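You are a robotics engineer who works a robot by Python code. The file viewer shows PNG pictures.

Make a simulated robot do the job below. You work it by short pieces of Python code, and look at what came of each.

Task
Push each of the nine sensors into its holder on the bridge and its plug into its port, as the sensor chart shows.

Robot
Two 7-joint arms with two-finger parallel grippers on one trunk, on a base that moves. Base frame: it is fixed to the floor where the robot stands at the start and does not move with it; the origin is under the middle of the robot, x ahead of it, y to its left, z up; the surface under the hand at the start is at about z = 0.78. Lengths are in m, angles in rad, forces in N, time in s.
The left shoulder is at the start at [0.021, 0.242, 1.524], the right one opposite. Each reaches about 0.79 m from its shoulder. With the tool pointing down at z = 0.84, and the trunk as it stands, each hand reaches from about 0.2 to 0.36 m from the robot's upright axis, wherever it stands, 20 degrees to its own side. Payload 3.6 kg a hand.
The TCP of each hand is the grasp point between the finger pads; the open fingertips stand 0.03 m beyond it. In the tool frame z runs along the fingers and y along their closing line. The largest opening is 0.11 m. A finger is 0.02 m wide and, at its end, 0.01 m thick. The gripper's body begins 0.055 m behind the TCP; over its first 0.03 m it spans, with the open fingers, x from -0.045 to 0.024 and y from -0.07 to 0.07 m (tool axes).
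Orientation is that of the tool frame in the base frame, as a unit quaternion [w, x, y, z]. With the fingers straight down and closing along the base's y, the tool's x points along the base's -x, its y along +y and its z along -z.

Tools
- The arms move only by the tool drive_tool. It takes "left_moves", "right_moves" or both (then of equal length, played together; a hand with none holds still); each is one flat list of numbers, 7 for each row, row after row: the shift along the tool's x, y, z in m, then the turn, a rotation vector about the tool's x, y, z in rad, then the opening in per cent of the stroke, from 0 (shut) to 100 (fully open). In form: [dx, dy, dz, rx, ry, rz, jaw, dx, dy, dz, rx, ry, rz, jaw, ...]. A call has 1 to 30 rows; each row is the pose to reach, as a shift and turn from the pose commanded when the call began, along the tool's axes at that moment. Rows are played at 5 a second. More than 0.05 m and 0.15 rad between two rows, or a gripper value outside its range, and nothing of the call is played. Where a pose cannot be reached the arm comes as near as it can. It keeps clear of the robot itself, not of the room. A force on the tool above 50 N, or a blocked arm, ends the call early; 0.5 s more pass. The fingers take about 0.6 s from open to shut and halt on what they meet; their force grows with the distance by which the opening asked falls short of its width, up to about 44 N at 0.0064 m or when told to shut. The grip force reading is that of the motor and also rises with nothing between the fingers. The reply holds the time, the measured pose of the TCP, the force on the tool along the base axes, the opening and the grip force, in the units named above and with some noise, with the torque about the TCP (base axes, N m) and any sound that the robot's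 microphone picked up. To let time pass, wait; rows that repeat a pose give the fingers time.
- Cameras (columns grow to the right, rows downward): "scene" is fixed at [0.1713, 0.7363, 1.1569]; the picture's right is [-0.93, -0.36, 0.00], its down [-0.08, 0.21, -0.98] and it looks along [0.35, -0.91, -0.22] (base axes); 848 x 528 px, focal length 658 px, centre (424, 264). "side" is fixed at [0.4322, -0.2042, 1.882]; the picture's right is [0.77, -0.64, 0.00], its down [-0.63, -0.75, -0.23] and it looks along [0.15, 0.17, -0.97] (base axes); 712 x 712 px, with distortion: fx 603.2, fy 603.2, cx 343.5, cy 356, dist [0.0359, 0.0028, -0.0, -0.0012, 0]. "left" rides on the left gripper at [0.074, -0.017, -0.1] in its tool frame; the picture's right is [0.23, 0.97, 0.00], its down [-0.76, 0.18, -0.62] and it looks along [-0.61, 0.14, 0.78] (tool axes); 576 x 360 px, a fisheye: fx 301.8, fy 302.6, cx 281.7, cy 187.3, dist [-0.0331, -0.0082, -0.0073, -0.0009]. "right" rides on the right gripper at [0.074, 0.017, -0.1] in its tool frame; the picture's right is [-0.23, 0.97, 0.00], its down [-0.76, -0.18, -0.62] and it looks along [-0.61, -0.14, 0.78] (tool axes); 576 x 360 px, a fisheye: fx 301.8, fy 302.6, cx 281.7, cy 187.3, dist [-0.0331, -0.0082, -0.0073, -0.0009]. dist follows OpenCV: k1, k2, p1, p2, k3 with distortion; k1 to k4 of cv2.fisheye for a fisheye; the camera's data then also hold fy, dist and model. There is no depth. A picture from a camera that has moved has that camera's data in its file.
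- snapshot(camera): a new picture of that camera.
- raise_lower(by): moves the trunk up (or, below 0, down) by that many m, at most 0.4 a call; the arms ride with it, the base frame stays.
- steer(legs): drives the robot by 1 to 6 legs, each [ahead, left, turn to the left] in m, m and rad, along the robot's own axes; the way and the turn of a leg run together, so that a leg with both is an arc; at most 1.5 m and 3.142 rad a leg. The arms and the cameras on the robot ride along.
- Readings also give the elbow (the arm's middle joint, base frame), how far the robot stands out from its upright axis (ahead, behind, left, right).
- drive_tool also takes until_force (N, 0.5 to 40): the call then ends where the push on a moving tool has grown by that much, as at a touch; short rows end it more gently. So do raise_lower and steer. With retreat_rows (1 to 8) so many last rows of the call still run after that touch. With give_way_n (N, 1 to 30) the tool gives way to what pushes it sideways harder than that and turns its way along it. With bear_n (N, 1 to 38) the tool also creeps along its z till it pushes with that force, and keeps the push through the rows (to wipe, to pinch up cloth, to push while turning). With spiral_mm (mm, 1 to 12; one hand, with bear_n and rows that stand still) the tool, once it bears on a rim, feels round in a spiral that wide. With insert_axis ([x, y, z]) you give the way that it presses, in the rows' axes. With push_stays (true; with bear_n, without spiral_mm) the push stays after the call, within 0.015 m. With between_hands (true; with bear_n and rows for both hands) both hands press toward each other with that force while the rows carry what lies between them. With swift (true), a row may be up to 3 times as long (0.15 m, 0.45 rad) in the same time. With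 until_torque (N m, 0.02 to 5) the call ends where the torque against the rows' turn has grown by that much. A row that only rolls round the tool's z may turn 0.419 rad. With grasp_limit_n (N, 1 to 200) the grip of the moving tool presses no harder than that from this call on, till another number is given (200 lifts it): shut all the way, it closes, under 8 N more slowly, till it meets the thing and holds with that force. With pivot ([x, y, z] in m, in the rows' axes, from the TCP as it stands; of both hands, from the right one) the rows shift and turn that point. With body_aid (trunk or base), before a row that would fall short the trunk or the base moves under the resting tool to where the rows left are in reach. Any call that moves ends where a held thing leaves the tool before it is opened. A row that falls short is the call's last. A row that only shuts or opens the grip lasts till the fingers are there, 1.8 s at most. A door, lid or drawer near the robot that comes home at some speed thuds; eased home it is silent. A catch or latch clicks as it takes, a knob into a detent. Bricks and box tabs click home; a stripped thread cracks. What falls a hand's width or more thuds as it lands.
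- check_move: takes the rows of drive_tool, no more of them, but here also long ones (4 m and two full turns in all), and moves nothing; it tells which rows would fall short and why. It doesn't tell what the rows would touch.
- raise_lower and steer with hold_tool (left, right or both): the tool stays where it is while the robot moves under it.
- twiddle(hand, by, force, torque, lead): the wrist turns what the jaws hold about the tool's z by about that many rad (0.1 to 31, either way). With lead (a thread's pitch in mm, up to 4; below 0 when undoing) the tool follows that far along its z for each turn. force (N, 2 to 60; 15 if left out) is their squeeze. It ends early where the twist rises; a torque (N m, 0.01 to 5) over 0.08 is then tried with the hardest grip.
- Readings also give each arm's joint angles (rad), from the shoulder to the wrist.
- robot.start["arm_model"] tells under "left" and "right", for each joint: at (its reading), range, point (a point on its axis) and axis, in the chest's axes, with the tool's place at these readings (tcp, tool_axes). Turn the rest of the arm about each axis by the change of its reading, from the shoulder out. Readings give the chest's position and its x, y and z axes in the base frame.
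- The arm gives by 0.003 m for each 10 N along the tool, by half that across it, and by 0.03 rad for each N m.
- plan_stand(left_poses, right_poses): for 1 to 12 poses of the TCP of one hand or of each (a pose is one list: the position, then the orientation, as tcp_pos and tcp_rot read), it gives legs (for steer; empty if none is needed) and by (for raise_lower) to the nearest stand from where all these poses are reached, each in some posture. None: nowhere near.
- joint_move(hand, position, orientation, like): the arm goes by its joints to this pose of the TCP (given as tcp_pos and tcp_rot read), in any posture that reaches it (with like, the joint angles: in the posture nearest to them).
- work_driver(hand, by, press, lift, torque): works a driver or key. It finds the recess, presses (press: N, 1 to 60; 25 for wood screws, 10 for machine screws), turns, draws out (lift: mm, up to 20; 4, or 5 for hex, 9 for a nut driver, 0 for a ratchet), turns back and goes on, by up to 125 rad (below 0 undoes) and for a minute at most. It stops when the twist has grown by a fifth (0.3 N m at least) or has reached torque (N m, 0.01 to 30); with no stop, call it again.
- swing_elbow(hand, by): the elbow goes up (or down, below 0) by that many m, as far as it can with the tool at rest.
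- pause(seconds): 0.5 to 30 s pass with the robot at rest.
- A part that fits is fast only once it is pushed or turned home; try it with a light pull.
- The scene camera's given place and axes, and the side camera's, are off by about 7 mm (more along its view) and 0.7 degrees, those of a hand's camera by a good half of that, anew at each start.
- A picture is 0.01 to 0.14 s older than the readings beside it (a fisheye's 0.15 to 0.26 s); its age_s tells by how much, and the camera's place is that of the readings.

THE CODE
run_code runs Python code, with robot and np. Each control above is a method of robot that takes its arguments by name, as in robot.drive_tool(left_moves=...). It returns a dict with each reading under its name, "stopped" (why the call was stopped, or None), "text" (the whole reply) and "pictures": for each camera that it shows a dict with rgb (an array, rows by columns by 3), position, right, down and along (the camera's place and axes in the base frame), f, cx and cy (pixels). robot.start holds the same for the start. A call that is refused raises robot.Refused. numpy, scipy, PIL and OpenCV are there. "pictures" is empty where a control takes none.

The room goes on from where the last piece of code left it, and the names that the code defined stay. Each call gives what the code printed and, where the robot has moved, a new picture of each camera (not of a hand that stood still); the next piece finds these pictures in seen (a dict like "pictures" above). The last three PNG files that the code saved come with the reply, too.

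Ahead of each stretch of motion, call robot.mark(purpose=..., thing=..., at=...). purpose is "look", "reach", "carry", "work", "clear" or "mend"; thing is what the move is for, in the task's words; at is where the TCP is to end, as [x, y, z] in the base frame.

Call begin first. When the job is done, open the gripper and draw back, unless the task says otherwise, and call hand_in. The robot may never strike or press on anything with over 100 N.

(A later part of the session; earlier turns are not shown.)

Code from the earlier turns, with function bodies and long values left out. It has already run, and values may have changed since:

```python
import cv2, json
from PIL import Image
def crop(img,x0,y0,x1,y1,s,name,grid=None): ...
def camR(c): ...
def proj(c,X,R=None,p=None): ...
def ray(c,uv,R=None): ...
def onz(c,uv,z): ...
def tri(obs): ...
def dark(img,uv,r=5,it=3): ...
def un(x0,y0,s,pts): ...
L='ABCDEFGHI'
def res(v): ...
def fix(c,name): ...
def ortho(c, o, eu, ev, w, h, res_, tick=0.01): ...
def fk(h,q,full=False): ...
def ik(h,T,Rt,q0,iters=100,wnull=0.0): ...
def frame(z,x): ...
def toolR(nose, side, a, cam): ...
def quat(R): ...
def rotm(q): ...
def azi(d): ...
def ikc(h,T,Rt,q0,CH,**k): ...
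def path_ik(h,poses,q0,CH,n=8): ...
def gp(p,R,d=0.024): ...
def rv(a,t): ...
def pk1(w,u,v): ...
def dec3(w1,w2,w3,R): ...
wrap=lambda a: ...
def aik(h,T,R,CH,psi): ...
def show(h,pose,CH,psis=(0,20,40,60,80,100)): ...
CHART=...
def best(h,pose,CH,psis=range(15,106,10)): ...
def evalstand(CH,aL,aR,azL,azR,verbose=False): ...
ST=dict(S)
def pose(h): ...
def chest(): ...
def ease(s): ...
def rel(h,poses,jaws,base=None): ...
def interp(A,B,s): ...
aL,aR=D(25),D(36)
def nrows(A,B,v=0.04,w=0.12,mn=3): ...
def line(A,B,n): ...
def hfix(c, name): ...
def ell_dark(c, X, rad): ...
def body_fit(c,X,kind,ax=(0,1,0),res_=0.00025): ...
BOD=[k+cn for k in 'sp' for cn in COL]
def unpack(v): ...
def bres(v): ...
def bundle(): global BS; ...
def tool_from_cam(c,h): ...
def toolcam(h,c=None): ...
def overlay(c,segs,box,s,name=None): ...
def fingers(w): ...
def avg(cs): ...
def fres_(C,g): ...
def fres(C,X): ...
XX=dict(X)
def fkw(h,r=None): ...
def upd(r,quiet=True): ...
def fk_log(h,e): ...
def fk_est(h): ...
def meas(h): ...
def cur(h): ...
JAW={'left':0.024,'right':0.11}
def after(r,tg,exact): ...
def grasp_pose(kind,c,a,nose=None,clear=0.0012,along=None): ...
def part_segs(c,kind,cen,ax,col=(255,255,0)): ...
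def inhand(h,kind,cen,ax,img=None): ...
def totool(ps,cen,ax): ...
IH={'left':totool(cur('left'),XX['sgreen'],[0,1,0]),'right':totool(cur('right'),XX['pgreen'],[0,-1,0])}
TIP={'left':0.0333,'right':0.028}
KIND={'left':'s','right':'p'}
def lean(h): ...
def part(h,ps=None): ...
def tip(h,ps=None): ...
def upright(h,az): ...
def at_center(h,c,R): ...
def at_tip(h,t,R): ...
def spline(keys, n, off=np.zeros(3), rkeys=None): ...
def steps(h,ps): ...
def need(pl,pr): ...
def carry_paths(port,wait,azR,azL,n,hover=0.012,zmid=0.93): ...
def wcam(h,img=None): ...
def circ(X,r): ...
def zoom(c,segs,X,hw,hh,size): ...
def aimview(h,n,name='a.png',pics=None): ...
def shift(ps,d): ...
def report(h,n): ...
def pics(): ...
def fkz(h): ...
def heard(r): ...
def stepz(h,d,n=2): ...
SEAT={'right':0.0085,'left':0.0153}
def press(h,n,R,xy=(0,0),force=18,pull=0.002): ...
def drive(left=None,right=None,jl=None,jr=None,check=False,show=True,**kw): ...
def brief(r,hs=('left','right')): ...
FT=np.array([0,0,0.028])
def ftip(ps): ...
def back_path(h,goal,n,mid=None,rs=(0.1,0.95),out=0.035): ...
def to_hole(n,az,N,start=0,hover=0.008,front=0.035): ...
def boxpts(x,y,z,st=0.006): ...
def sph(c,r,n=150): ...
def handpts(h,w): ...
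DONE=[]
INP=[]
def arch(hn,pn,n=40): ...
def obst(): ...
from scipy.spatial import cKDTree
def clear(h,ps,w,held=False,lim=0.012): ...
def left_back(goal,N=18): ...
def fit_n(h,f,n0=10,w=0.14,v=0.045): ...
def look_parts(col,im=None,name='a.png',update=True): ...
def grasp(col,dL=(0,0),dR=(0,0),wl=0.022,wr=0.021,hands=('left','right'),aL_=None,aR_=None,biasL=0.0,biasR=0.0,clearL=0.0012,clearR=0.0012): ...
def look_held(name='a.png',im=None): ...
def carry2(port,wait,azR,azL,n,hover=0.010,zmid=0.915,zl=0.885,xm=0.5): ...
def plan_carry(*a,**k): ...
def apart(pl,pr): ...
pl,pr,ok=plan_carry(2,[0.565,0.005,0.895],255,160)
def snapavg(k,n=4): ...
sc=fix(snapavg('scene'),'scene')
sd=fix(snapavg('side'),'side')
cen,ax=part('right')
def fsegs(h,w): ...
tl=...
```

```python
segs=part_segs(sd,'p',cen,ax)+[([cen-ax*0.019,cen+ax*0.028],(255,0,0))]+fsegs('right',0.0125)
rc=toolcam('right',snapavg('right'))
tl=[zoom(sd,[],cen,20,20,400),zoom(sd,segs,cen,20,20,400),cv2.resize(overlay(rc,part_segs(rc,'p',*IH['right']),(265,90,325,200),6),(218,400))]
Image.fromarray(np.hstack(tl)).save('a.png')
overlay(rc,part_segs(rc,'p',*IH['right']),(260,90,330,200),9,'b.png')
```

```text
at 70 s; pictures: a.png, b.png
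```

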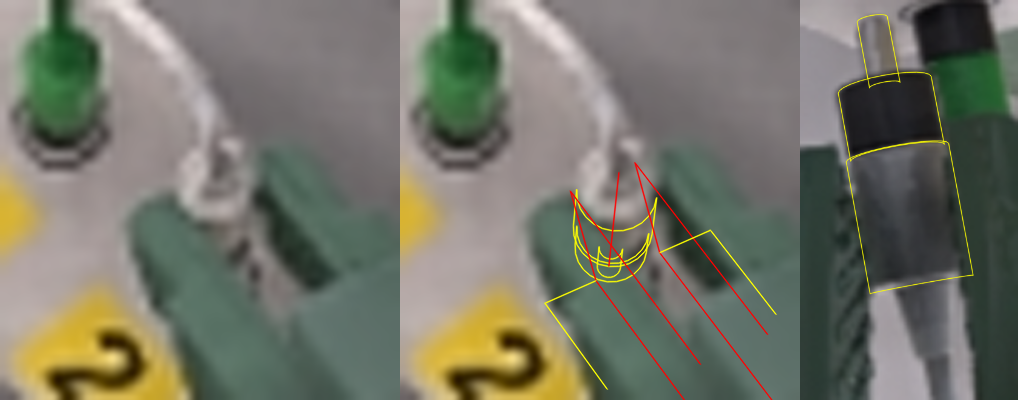

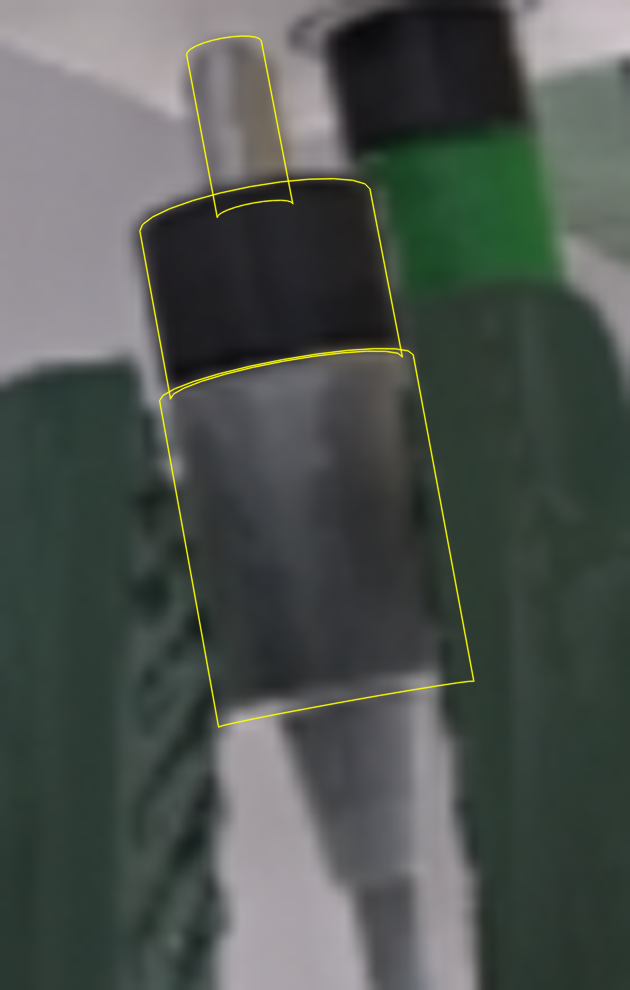

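```python
def across(h):
    a=IH[h][1]; return np.array([-a[2],0,a[0]])
IH['right']=(IH['right'][0]+0.0018*across('right'),IH['right'][1])
robot.mark(purpose='work',thing='white plug into port 2',at=list(cur('right')[0]+[0,-0.002,-0.019]))
r,d=press('right',2,upright('right',255),pull=0.0035)
aimview('right',2,pics=pics())
```

```text
press right 2: t=73.6 stop=None F=[-1.3, 1.7, -2.4] T=[0.03, 0.06, 0.04] w=0.0124 tip-hole=[-0.1 -0.4 -8.5] ['heard: snap']
tip - hole [-0.1 -0.4 -8.5] axis [-0.0035  0.0034 -1.    ]
at 74 s; pictures: scene, right, side, a.png
```

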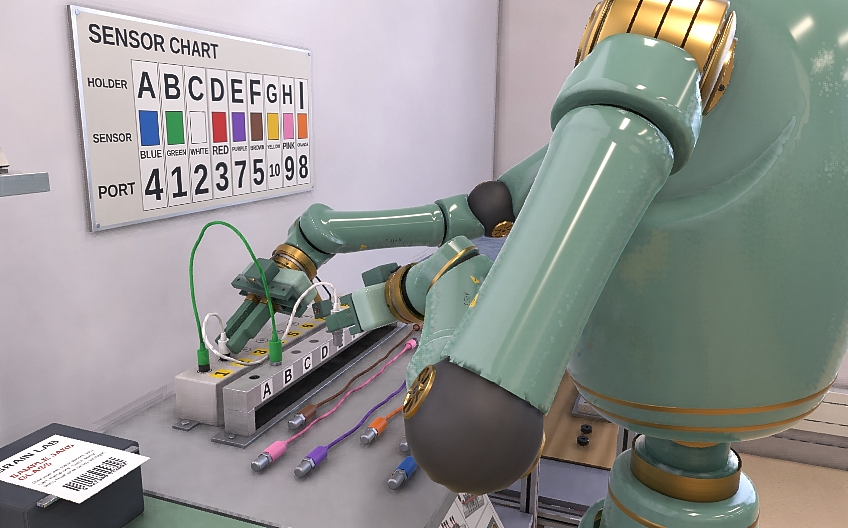

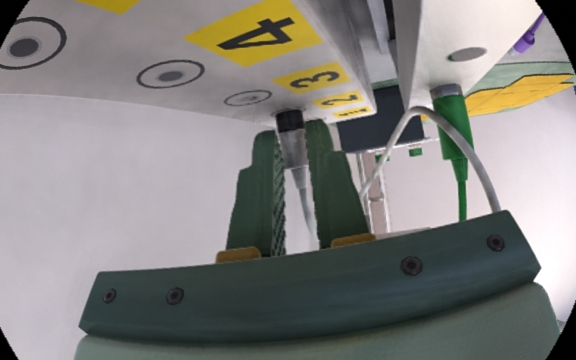

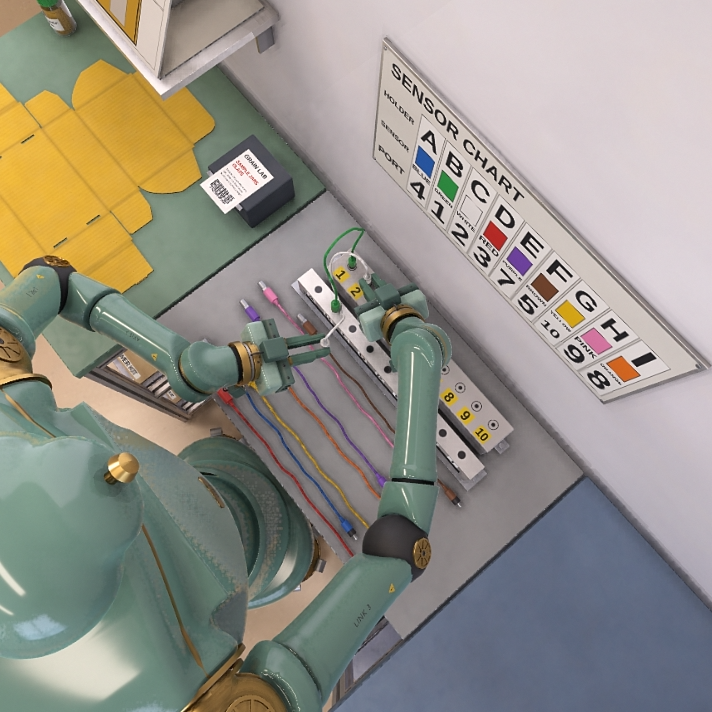

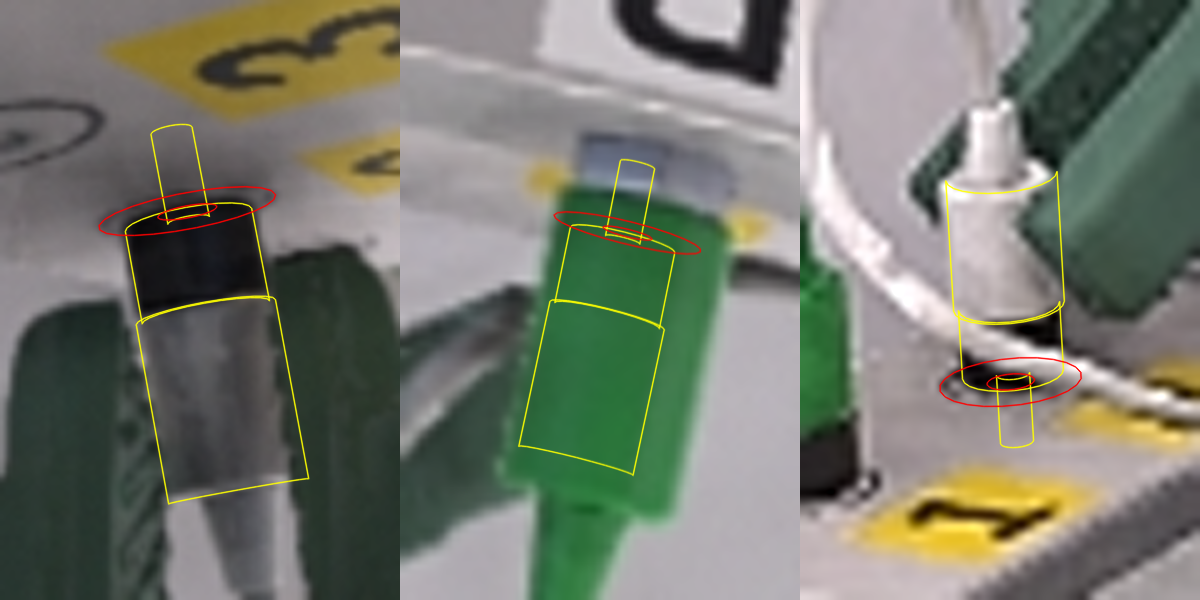

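```python
for n_ in BOD:
    if n_[0]=='p' and n_[1:] not in('green','white'): XX[n_]=XX[n_]+[-0.0012,0.0017,0]
def plug_out_sensor_in(hole,az,goalR,lag=0.33,mid=None,hover=0.008,front=0.03,rs=(0.1,0.95),wend=0.021,pl=None):
    pr=[cur('right')]+fit_n('right',lambda n:back_path('right',goalR,n,mid,rs),12,w=0.13,v=0.042); n=len(pr)
    pl=pl(n) if pl else to_hole(hole,az,n,start=int(n*lag),hover=hover,front=front)
    jr=[0.024]*(n//2)+[wend]*(n-n//2)
    print('rows',n,steps('left',pl)); o={**clear('left',pl,0.014,True),**clear('right',pr[1:],jr[1:])}; print(' hands apart',round(apart(pl,pr),3))
    t=drive(pl,pr,0,jr,check=True)
    return pl,pr,jr,('every row' in t and min([v[0] for v in o.values()]+[1])>0.0025)
preR=shift(grasp_pose('p',XX['pred'],aR),[0,0,0.04])
pl,pr,jr,ok=plug_out_sensor_in('C',165,preR)
if ok:
    robot.mark(purpose='carry',thing='white sensor to holder C',at=list(pl[-1][0]))
    r=drive(pl,pr,0,jr); aimview('left','C',pics=pics())
```

```text
rows 22 (np.float64(0.005628691534827649), np.float64(0.009582180199189737))
 clear left: part/bridge 8mm@21
 clear right: all free
 hands apart 0.053
every row is in reach
t=79.1 stopped=None
 left: p=[0.6055, 0.0098, 0.8929] F=[-0.1, 0.4, -0.5] w=0.0142 g=43.7 J=[0.52, 0.56, -1.07, 2.08, 0.01, -1.25, 1.44] el=[0.31, 0.31, 0.95]
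 right: p=[0.3806, -0.3107, 0.8534] F=[-0.1, 0.4, -1.0] w=0.0212 g=0.1 J=[1.5, 0.52, -2.2, 2.33, 1.95, -2.24, 1.21] el=[0.47, -0.45, 1.13]
tip - hole [-0.1 -0.5  7.7] axis [-1.0e-04  1.2e-03 -1.0e+00]
at 79 s; pictures: scene, right, left, side, a.png
```

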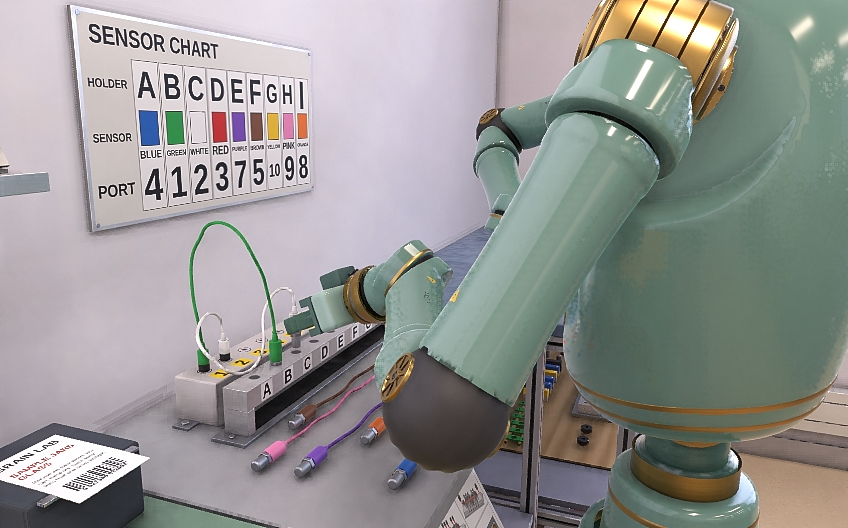

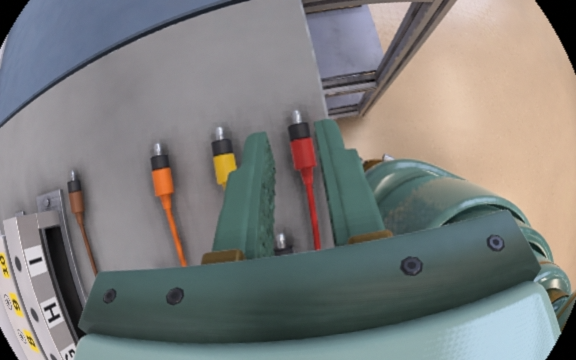

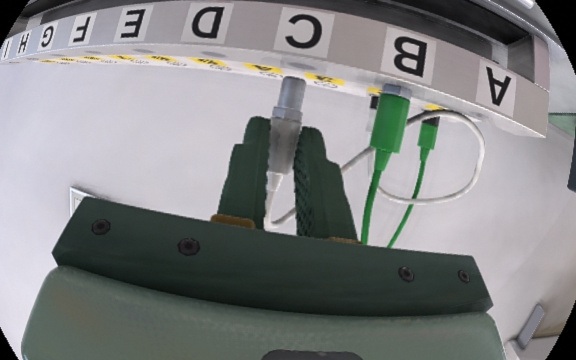

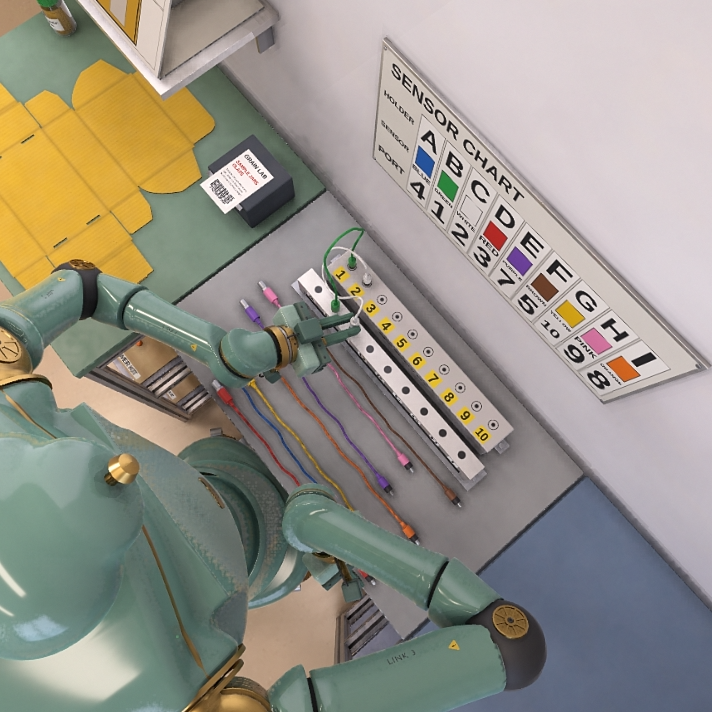

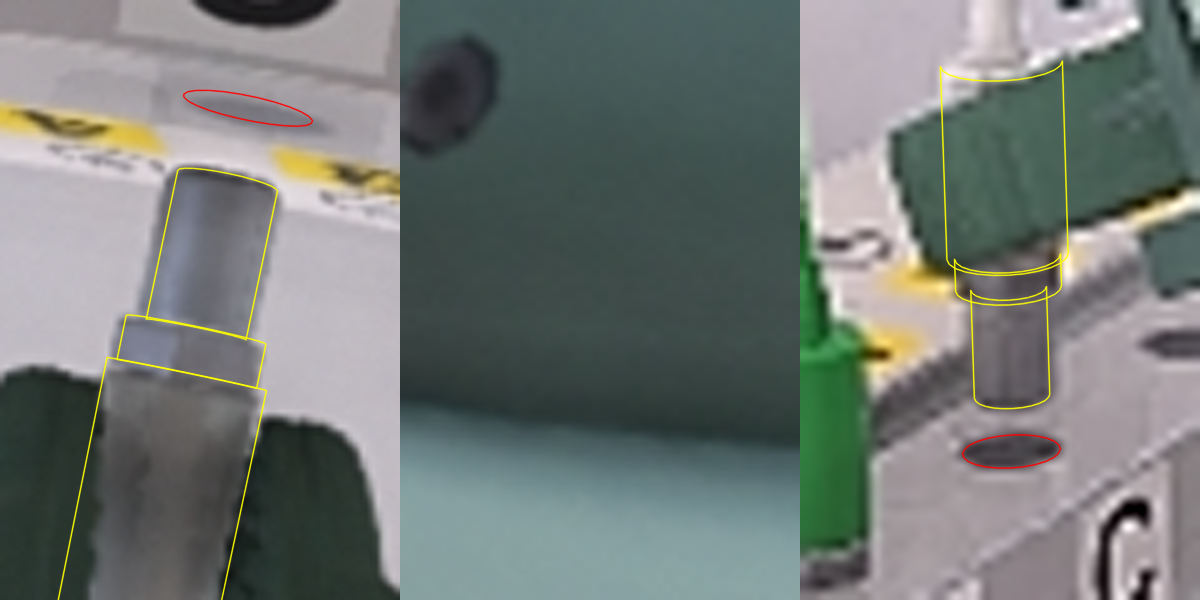

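```python
for n_ in L: XX[n_]=XX[n_]+[-0.0004,0.0005,0]
def seated(h,r,d): return bool(heard(r)) and 'snap' in heard(r)[0] and 'pop' not in heard(r)[0] and d[2]<-SEAT[h]+0.0022 and ST[h+'_ft_force'][2]>-6.5
def left_back(goal,N,mid=None):
    A=cur('left'); a=ftip(A); g=ftip(goal); k1=a-0.04*A[1][:,2]+[0,0,0.006]
    if mid is None: mid=k1+(g-k1)*0.65; mid[0]=min(mid[0],0.545); mid[2]=0.868
    return [A]+spline([(0,a),(0.22,k1),(0.62,np.array(mid,float)),(1,g)],N,FT,[(0,A[1]),(0.12,A[1]),(0.95,goal[1]),(1,goal[1])])
def finish_sensor(k,az,goal,thing,wend=0.022,mid=None,purpose='reach'):
    col,hn,pn=CHART[k]
    robot.mark(purpose='work',thing=f'{col} sensor into holder {hn}',at=list(at_tip('left',XX[hn]-[0,0,SEAT['left']],upright('left',az))[0]))
    r,d=press('left',hn,upright('left',az),pull=0.0032)
    g=robot.snapshot(camera='left')['pictures']['left']; overlay(g,[],(240,85,340,145),5,'b.png')
    if not seated('left',r,d): aimview('left',hn,pics=pics()); return False
    DONE.append(CHART[k]); INP[:]=[]
    pl=fit_n('left',lambda n:left_back(goal,n,mid)); n=len(pl); jl=[0.026]*(n//2)+[wend]*(n-n//2)
    o=clear('left',pl[1:],jl[1:]); print(' hands apart',round(apart(pl,[cur('right')]*n),3)); t=drive(pl,None,jl,check=True)
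    if 'every row' in t and min([v[0] for v in o.values()]+[1])>0.0025:
        robot.mark(purpose=purpose,thing=thing,at=list(goal[0])); drive(pl,None,jl); return True
    return False
preL=shift(grasp_pose('s',XX['sred'],aL),[0,0,0.04])
if finish_sensor(1,165,preL,'red sensor'): look_parts('red')
```

```text
press left C: t=82.2 stop=None F=[-0.9, 1.2, -5.4] T=[0.1, 0.14, 0.06] w=0.0142 tip-hole=[ -1.1  -0.4 -15.3] ['heard: snap']
 clear left: fingers/sens white 4mm@1, fingers/bridge 10mm@0, fingers/arch white 12mm@2
 hands apart 0.06
every row is in reach
t=88.0 stopped=None
 left: p=[0.3831, 0.0584, 0.8536] F=[0.0, -0.7, 0.2] w=0.0226 g=0.2 J=[1.26, 0.35, -1.86, 2.22, 2.07, -2.44, 1.35] el=[0.46, 0.25, 1.06]
right seen - expected [0.  0.1 0. ] area 245
at 88 s; pictures: scene, left, side, b.png, a.png
```

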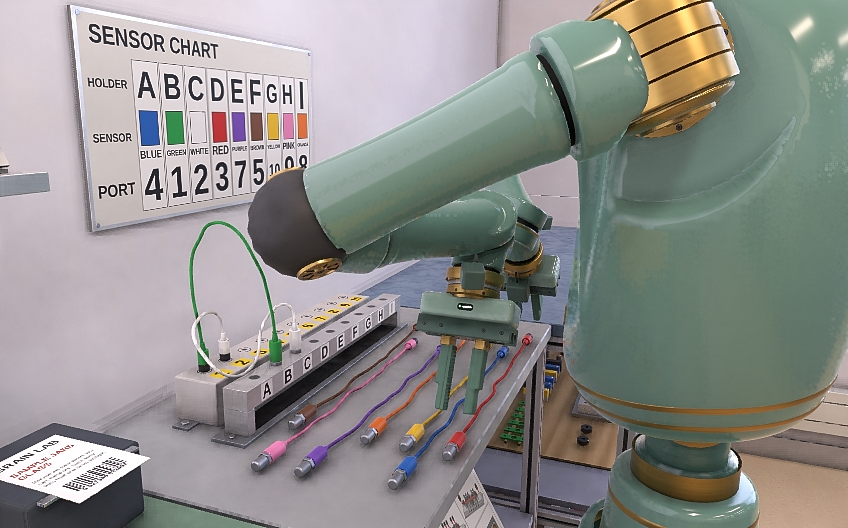

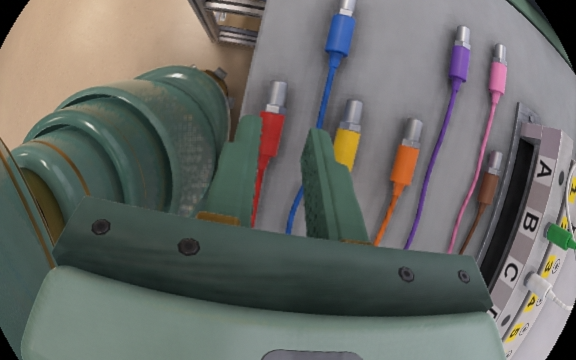

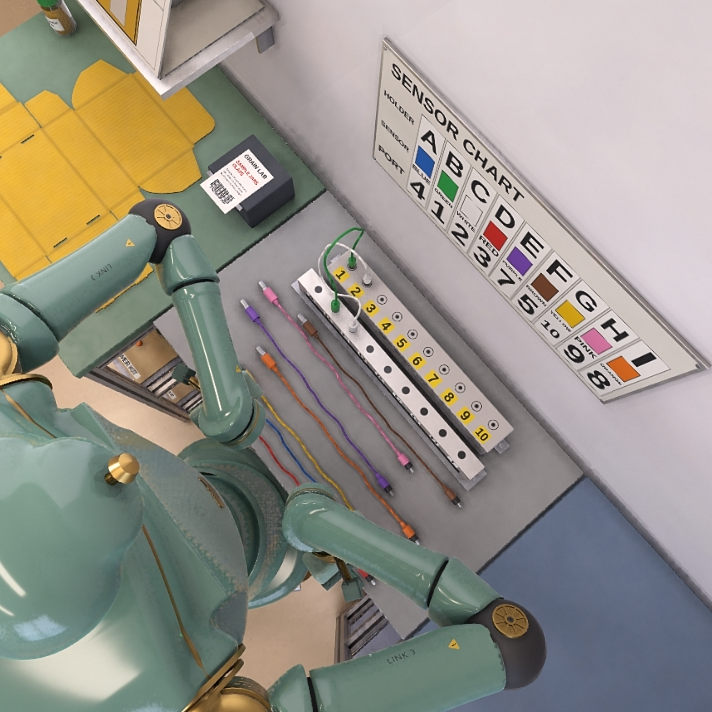

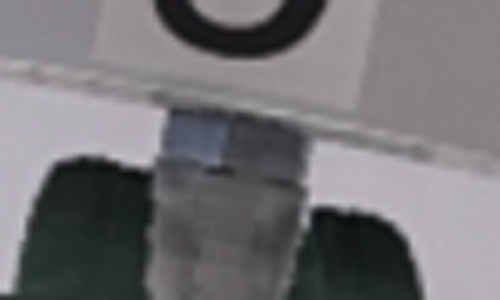

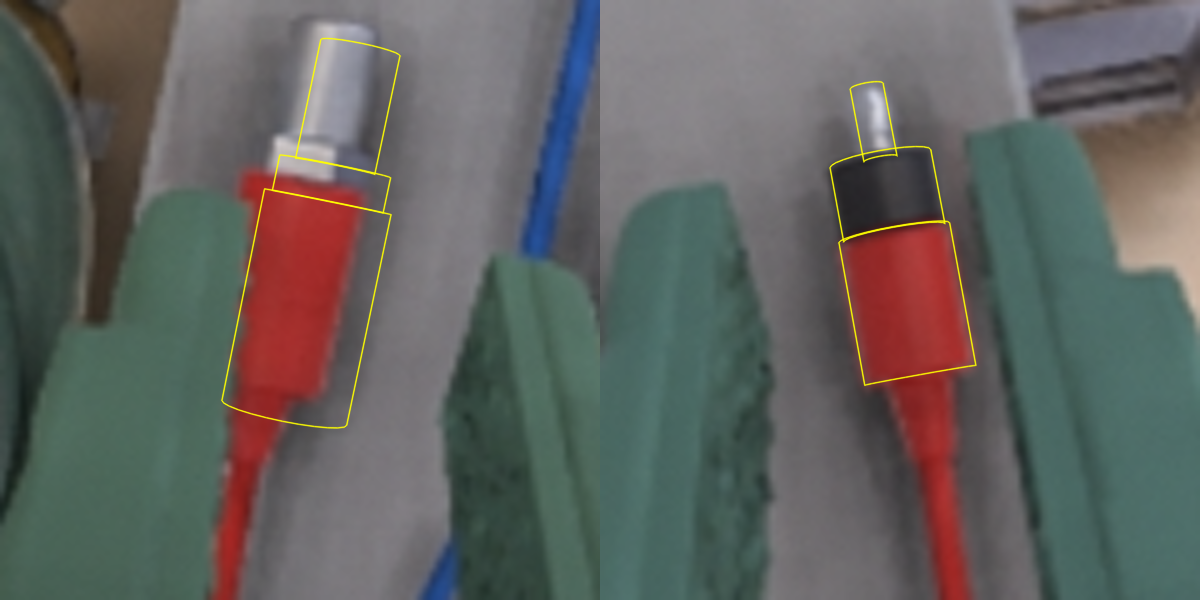

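```python
def pixoff(h,name,du,dv,s=5):
    c=wcam(h); X=XX[name]; uv=proj(c,X)[0]+np.array([du,dv])/s; d=(onz(c,uv,X[2])-X)[:2]; print(name,'offset',(d*1000).round(1)); return d
print(cur('left')[0],meas('left')[0])
dL=pixoff('left','sred',-26,-21)
r=grasp('red',dL,(0,0),wl=0.023,clearR=0.0006)
look_held()
pl,pr,ok=plan_carry(3,[0.565,-0.043,0.895],255,160,zmid=0.92,zl=0.875)
```

```text
[0.38220008 0.05811911 0.8539253 ] [0.38390682 0.05816819 0.85371351]
sred offset [-3.7  2. ]
t=89.9 stopped=None
 left: p=[0.3778, 0.0587, 0.814] F=[-0.7, 0.9, 1.3] w=0.0145 g=44.0 J=[1.12, 0.38, -1.85, 2.14, 1.92, -2.46, 1.27] el=[0.44, 0.26, 1.03]
 right: p=[0.3803, -0.3097, 0.813] F=[0.2, -0.5, -0.1] w=0.0124 g=44.6 J=[1.38, 0.5, -2.21, 2.21, 1.82, -2.21, 1.15] el=[0.46, -0.44, 1.1]
rows 23 cable need [0.35] 0.349
 clear left: all free
 clear right: part/box 10mm@20
 hands apart 0.059
every row is in reach
at 90 s; pictures: scene, right, left, side, a.png
```

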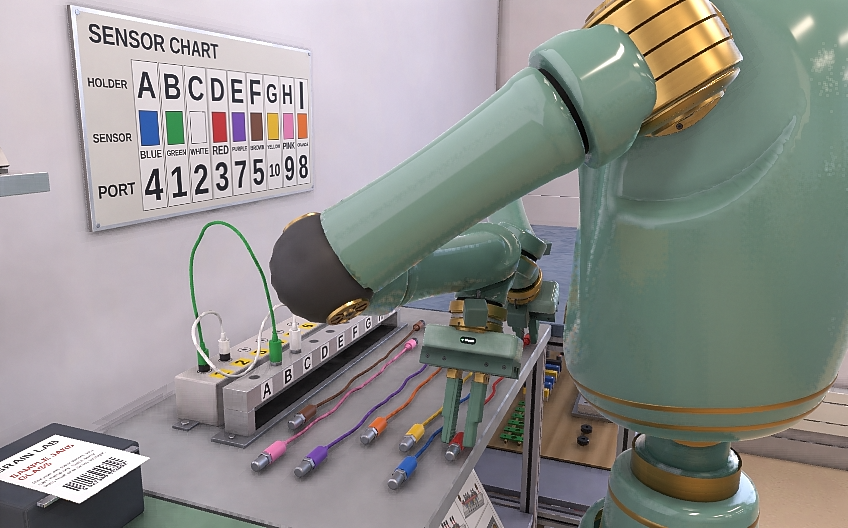

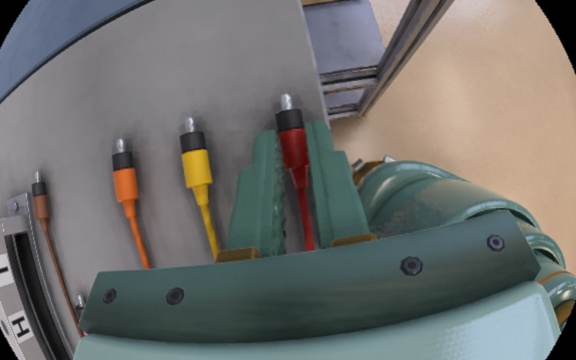

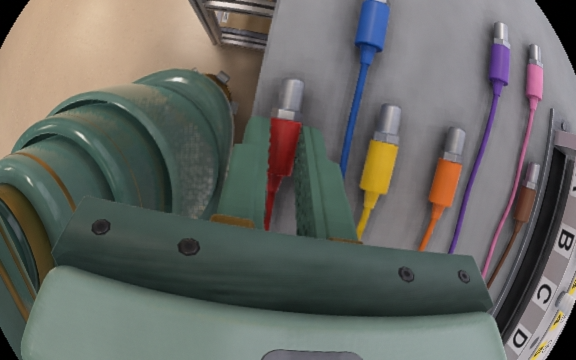

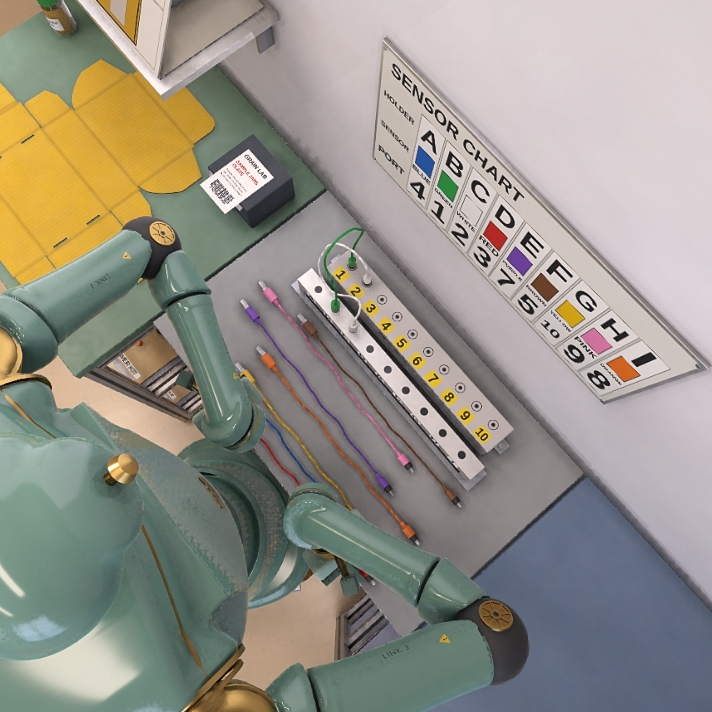

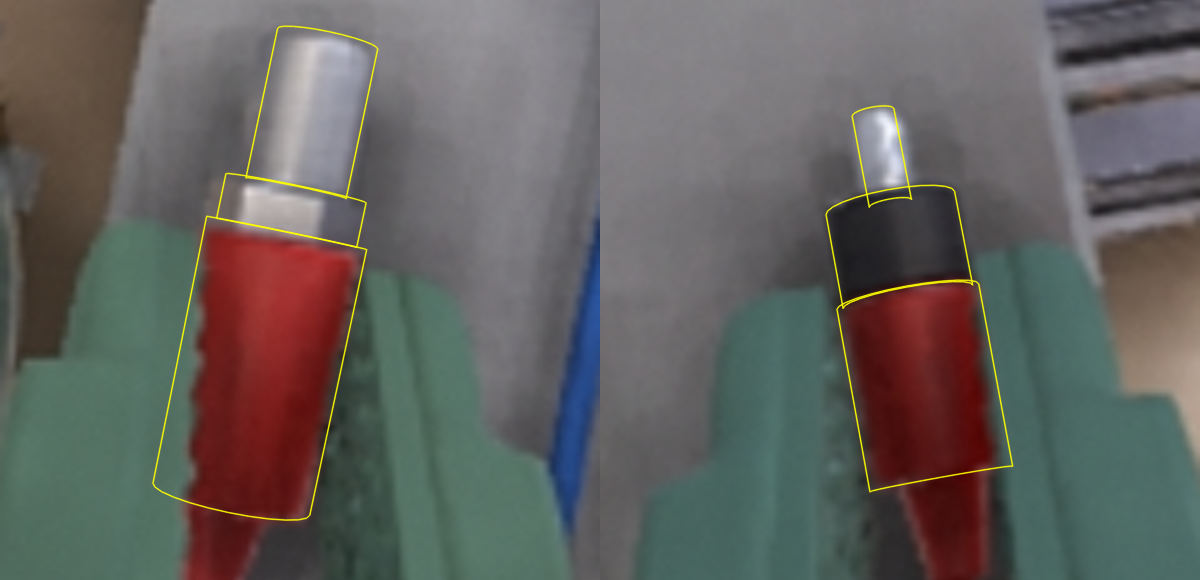

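```python
def aimview(h,n,name='a.png',pics=None):
    pics=pics or seen; cen,ax=part(h); X=XX[n]; tl=[]
    rr=(0.003,0.009) if h=='right' else (0.0065,)
    vs=[(wcam(h,pics[h]),40,60),(fix(pics['scene'],'scene'),20,30)]
    vs.append((wcam('left',pics['left']),25,38) if h=='right' else (fix(robot.snapshot(camera='side')['pictures']['side'],'side'),20,30))
    for c,hw,hh in vs:
        segs=part_segs(c,KIND[h],cen,ax)+[(circ(X,r),(255,0,0)) for r in rr]
        im=zoom(c,segs,(X+cen)/2,hw,hh,400); tl.append(cv2.resize(im,(400,600)))
    Image.fromarray(np.hstack(tl)).save(name)
    print('tip - hole',((tip(h)-X)*1000).round(1),'axis',ax.round(4))
IH['right']=(IH['right'][0]+0.0008*across('right'),IH['right'][1])
pl,pr=carry2(3,[0.565,-0.043,0.895],255,160,23,zmid=0.92,zl=0.875)
robot.mark(purpose='carry',thing='red plug to port 3',at=list(pr[-1][0]))
r=drive(pl,pr); aimview('right',3,pics=pics())
```

```text
t=95.1 stopped=None
 left: p=[0.5406, -0.0346, 0.9059] F=[-0.7, -1.3, -0.2] w=0.0145 g=44.1 J=[0.64, 0.55, -1.37, 2.22, -0.0, -1.48, 1.65] el=[0.33, 0.31, 0.96]
 right: p=[0.7015, -0.011, 0.8907] F=[0.1, 0.9, -0.4] w=0.0124 g=44.4 J=[1.04, 0.21, -1.1, 1.19, 1.68, -0.91, -0.5] el=[0.45, -0.35, 1.02]
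tip - hole [ 0.1 -0.3 10.3] axis [ 1.1e-03 -1.0e-04 -1.0e+00]
at 95 s; pictures: scene, right, left, side, a.png
```

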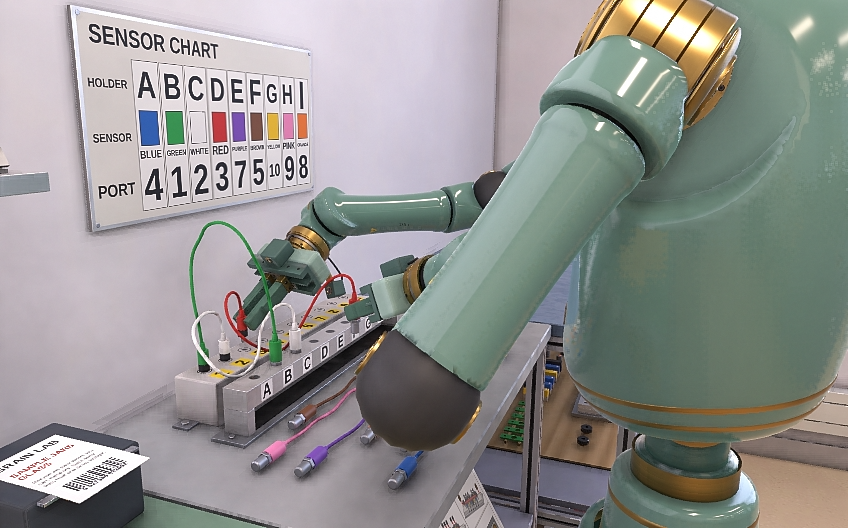

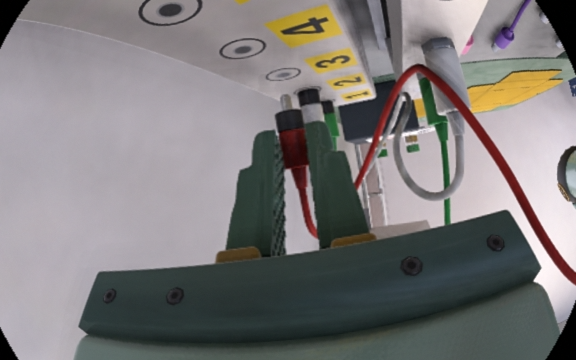

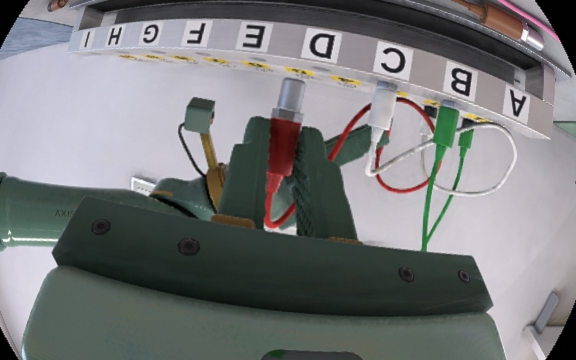

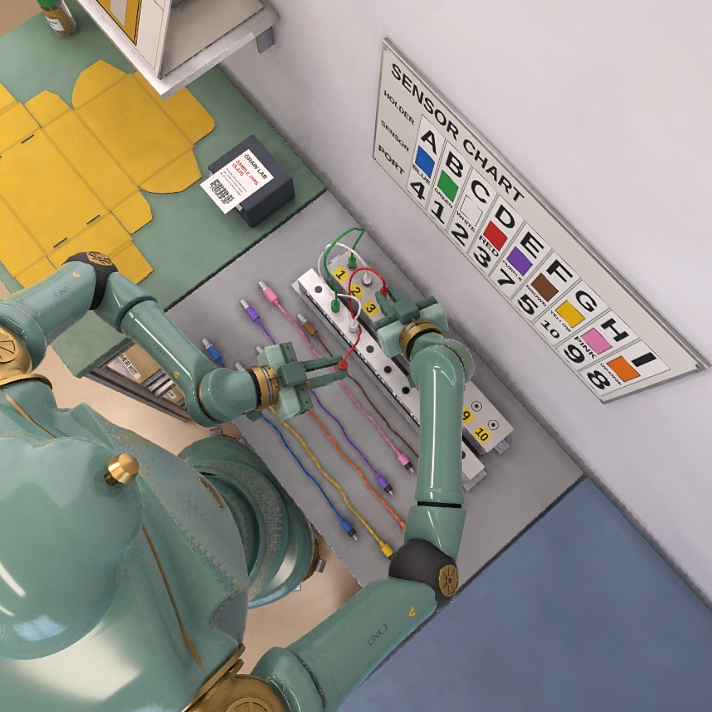

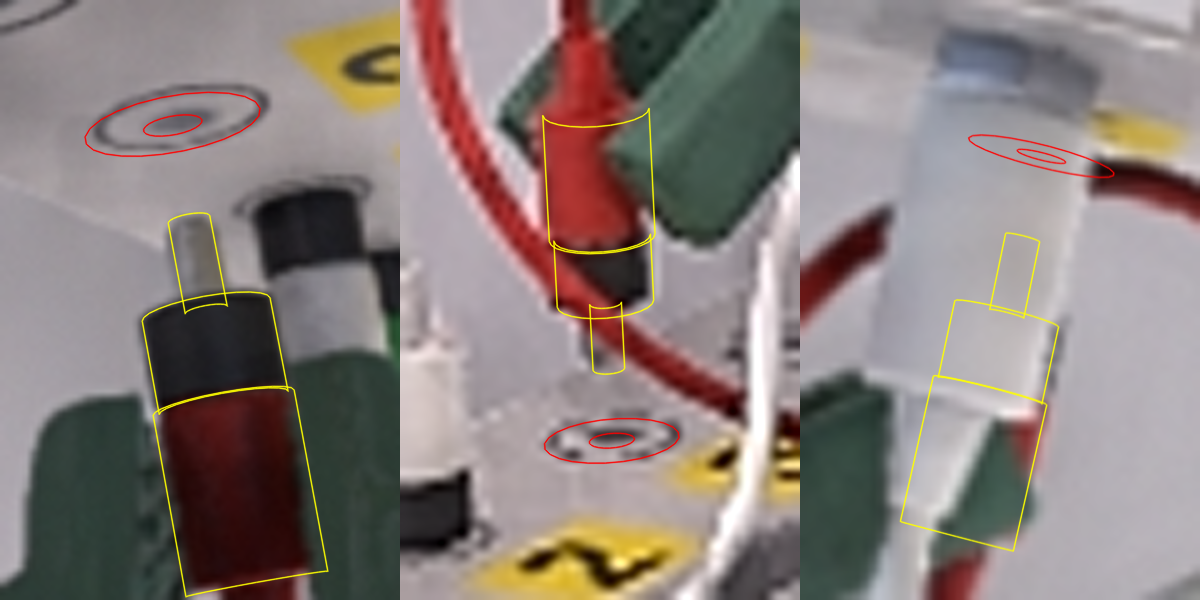

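```python
def finish_plug(k,az,xy,azL,goalR,**kw):
    col,hn,pn=CHART[k]
    robot.mark(purpose='work',thing=f'{col} plug into port {pn}',at=list(at_tip('right',XX[pn]-[0,0,SEAT['right']],upright('right',az))[0]))
    r,d=press('right',pn,upright('right',az),xy=xy,pull=0.0035)
    g=robot.snapshot(camera='right')['pictures']['right']; overlay(g,[],(240,90,340,150),5,'b.png')
    if not seated('right',r,d): aimview('right',pn,pics=pics()); return False
    pl,pr,jr,ok=plug_out_sensor_in(hn,azL,goalR,**kw)
    if ok:
        robot.mark(purpose='carry',thing=f'{col} sensor to holder {hn}',at=list(pl[-1][0]))
        r=drive(pl,pr,0,jr); aimview('left',hn,pics=pics())
    return ok
preR=shift(grasp_pose('p',XX['pblue'],aR),[0,0,0.04])
finish_plug(2,255,(-0.001,-0.0006),165,preR)
```

```text
press right 3: t=98.1 stop=None F=[2.2, 1.5, -3.3] T=[0.0, -0.04, -0.03] w=0.0124 tip-hole=[-1.4 -0.4 -7.5] ['heard: snap']
rows 19 (np.float64(0.0065585463531105765), np.float64(0.010792096669697679))
 clear left: part/bridge 8mm@18
 clear right: all free
 hands apart 0.021
every row is in reach
t=103.5 stopped=None
 left: p=[0.6074, -0.0359, 0.8932] F=[0.0, 0.8, -1.1] w=0.0145 g=43.7 J=[0.71, 0.48, -1.31, 2.01, 0.04, -1.41, 1.65] el=[0.36, 0.29, 0.96]
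 right: p=[0.4055, -0.2363, 0.8549] F=[-0.4, -0.1, -0.4] w=0.0215 g=0.1 J=[1.57, 0.23, -2.17, 2.13, 2.08, -2.09, 1.15] el=[0.5, -0.36, 1.15]
tip - hole [-0.1  0.   8.1] axis [ 4.e-04 -2.e-04 -1.e+00]
at 103 s; pictures: scene, right, left, side, b.png, a.png
```

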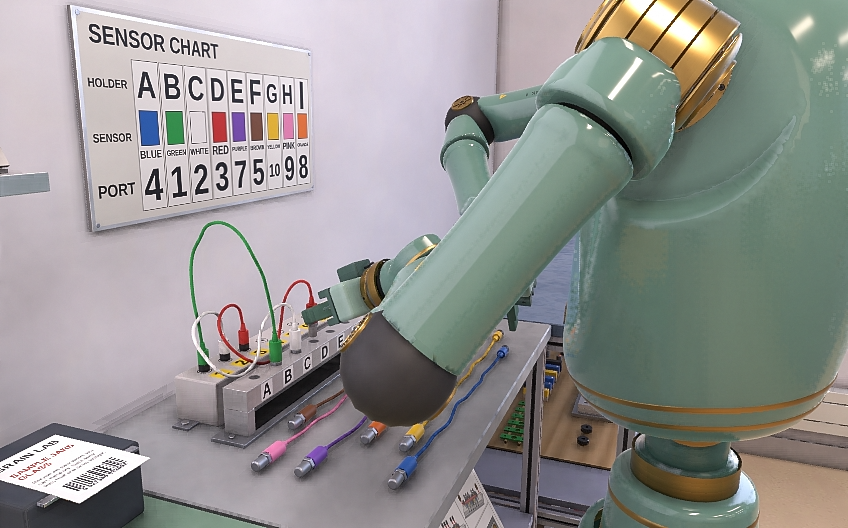

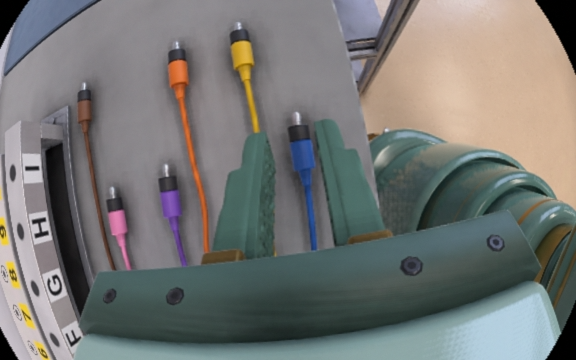

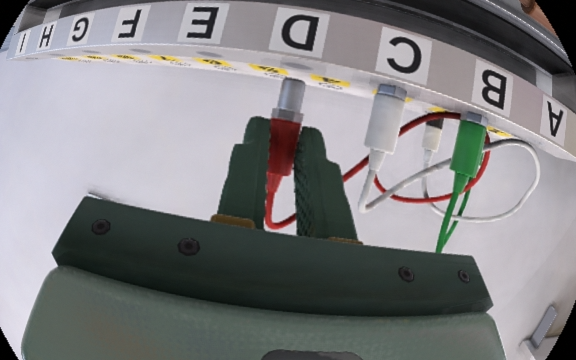

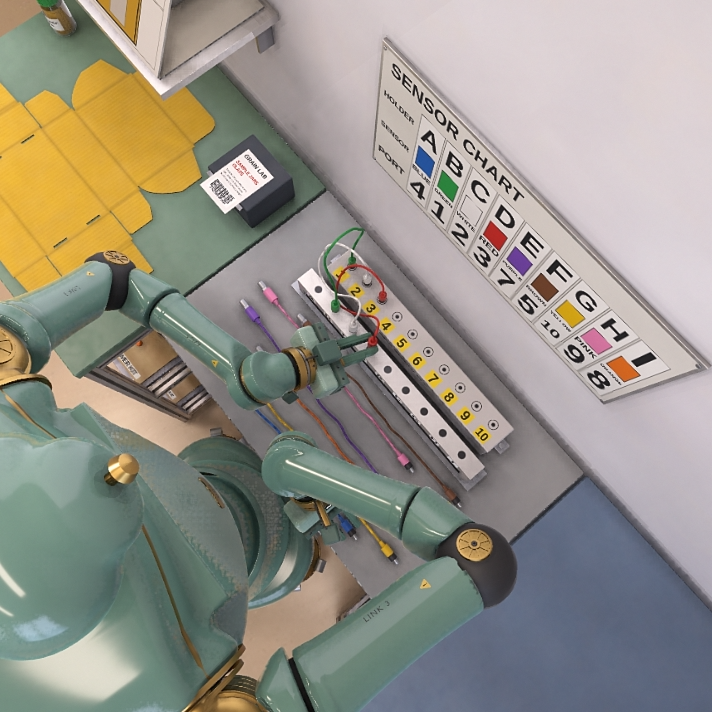

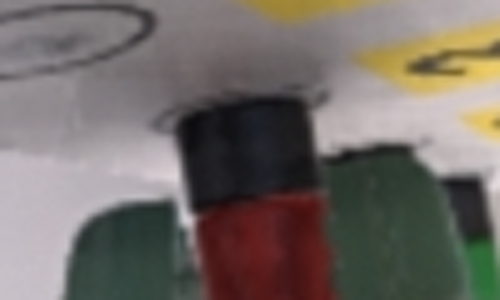

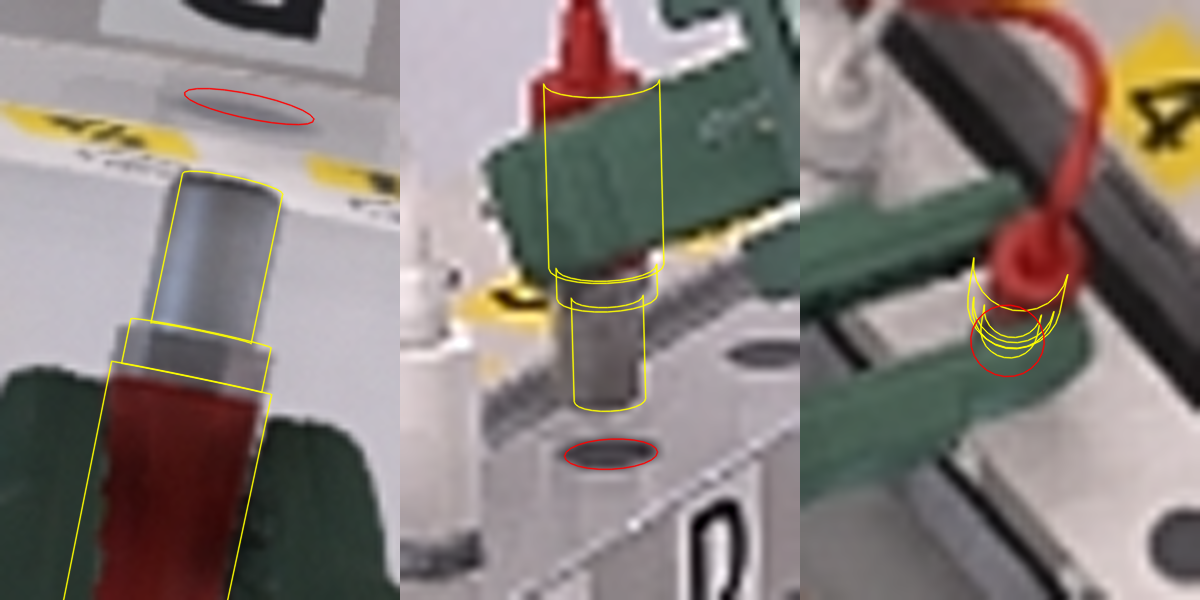

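```python
def adj(h,dc,tilt=0.0):
    a=IH[h][1]+tilt*across(h); IH[h]=(IH[h][0]+dc*across(h),a/np.linalg.norm(a))
adj('left',0.0019,-0.015)
def finish_sensor(k,az,goal,thing,wend=0.022,mid=None,purpose='reach',xy=(0,0),goalR=None):
    col,hn,pn=CHART[k]
    robot.mark(purpose='work',thing=f'{col} sensor into holder {hn}',at=list(at_tip('left',XX[hn]-[0,0,SEAT['left']],upright('left',az))[0]))
    r,d=press('left',hn,upright('left',az),xy=xy,pull=0.0027)
    g=robot.snapshot(camera='left')['pictures']['left']; overlay(g,[],(240,85,340,145),5,'b.png')
    if not seated('left',r,d): aimview('left',hn,pics=pics()); return False
    DONE.append(CHART[k]); INP[:]=[]
    if goal is None: return True
    return leave_sensor(goal,thing,wend,mid,purpose,goalR)
def leave_sensor(goal,thing,wend=0.022,mid=None,purpose='reach',goalR=None):
    pl=fit_n('left',lambda n:left_back(goal,n,mid)); n=len(pl); jl=[0.026]*(n//2)+[wend]*(n-n//2)
    pr=goalR(n) if goalR else None
    o=clear('left',pl[1:],jl[1:])
    if pr: o.update(clear('right',pr,JAW['right'])); print(steps('right',pr))
    ap=apart(pl,pr or [cur('right')]*n); print(' hands apart',round(ap,3)); t=drive(pl,pr,jl,check=True)
    if 'every row' in t and min([v[0] for v in o.values()]+[1])>0.0025 and ap>0.012:
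        robot.mark(purpose=purpose,thing=thing,at=list(goal[0])); drive(pl,pr,jl); return True
    return False
for n_ in BOD:
    if n_[0]=='s' and n_[1:] not in('green','white','red'): XX[n_]=XX[n_]+[-0.001,0.0012,0]
preL=shift(grasp_pose('s',XX['sblue'],aL),[0,0,0.04])
if finish_sensor(2,165,preL,'blue sensor',xy=(0,-0.0003)): look_parts('blue')
```

```text
press left D: t=106.3 stop=None F=[-0.5, 5.2, -1.6] T=[0.12, 0.09, 0.08] w=0.0145 tip-hole=[ -0.6   0.6 -15.5] ['heard: snap']
 clear left: fingers/sens red 4mm@1, fingers/bridge 9mm@0
 hands apart 0.028
every row is in reach
t=112.5 stopped=None
 left: p=[0.412, 0.1363, 0.8531] F=[0.7, 0.6, 0.6] w=0.0224 g=0.1 J=[1.19, 0.67, -1.75, 2.29, 1.94, -2.46, 1.07] el=[0.42, 0.34, 1.07]
left seen - expected [ 1.6 -0.8  0. ] area 437
right seen - expected [0.4 0.5 0. ] area 253
at 112 s; pictures: scene, left, side, b.png, a.png
```

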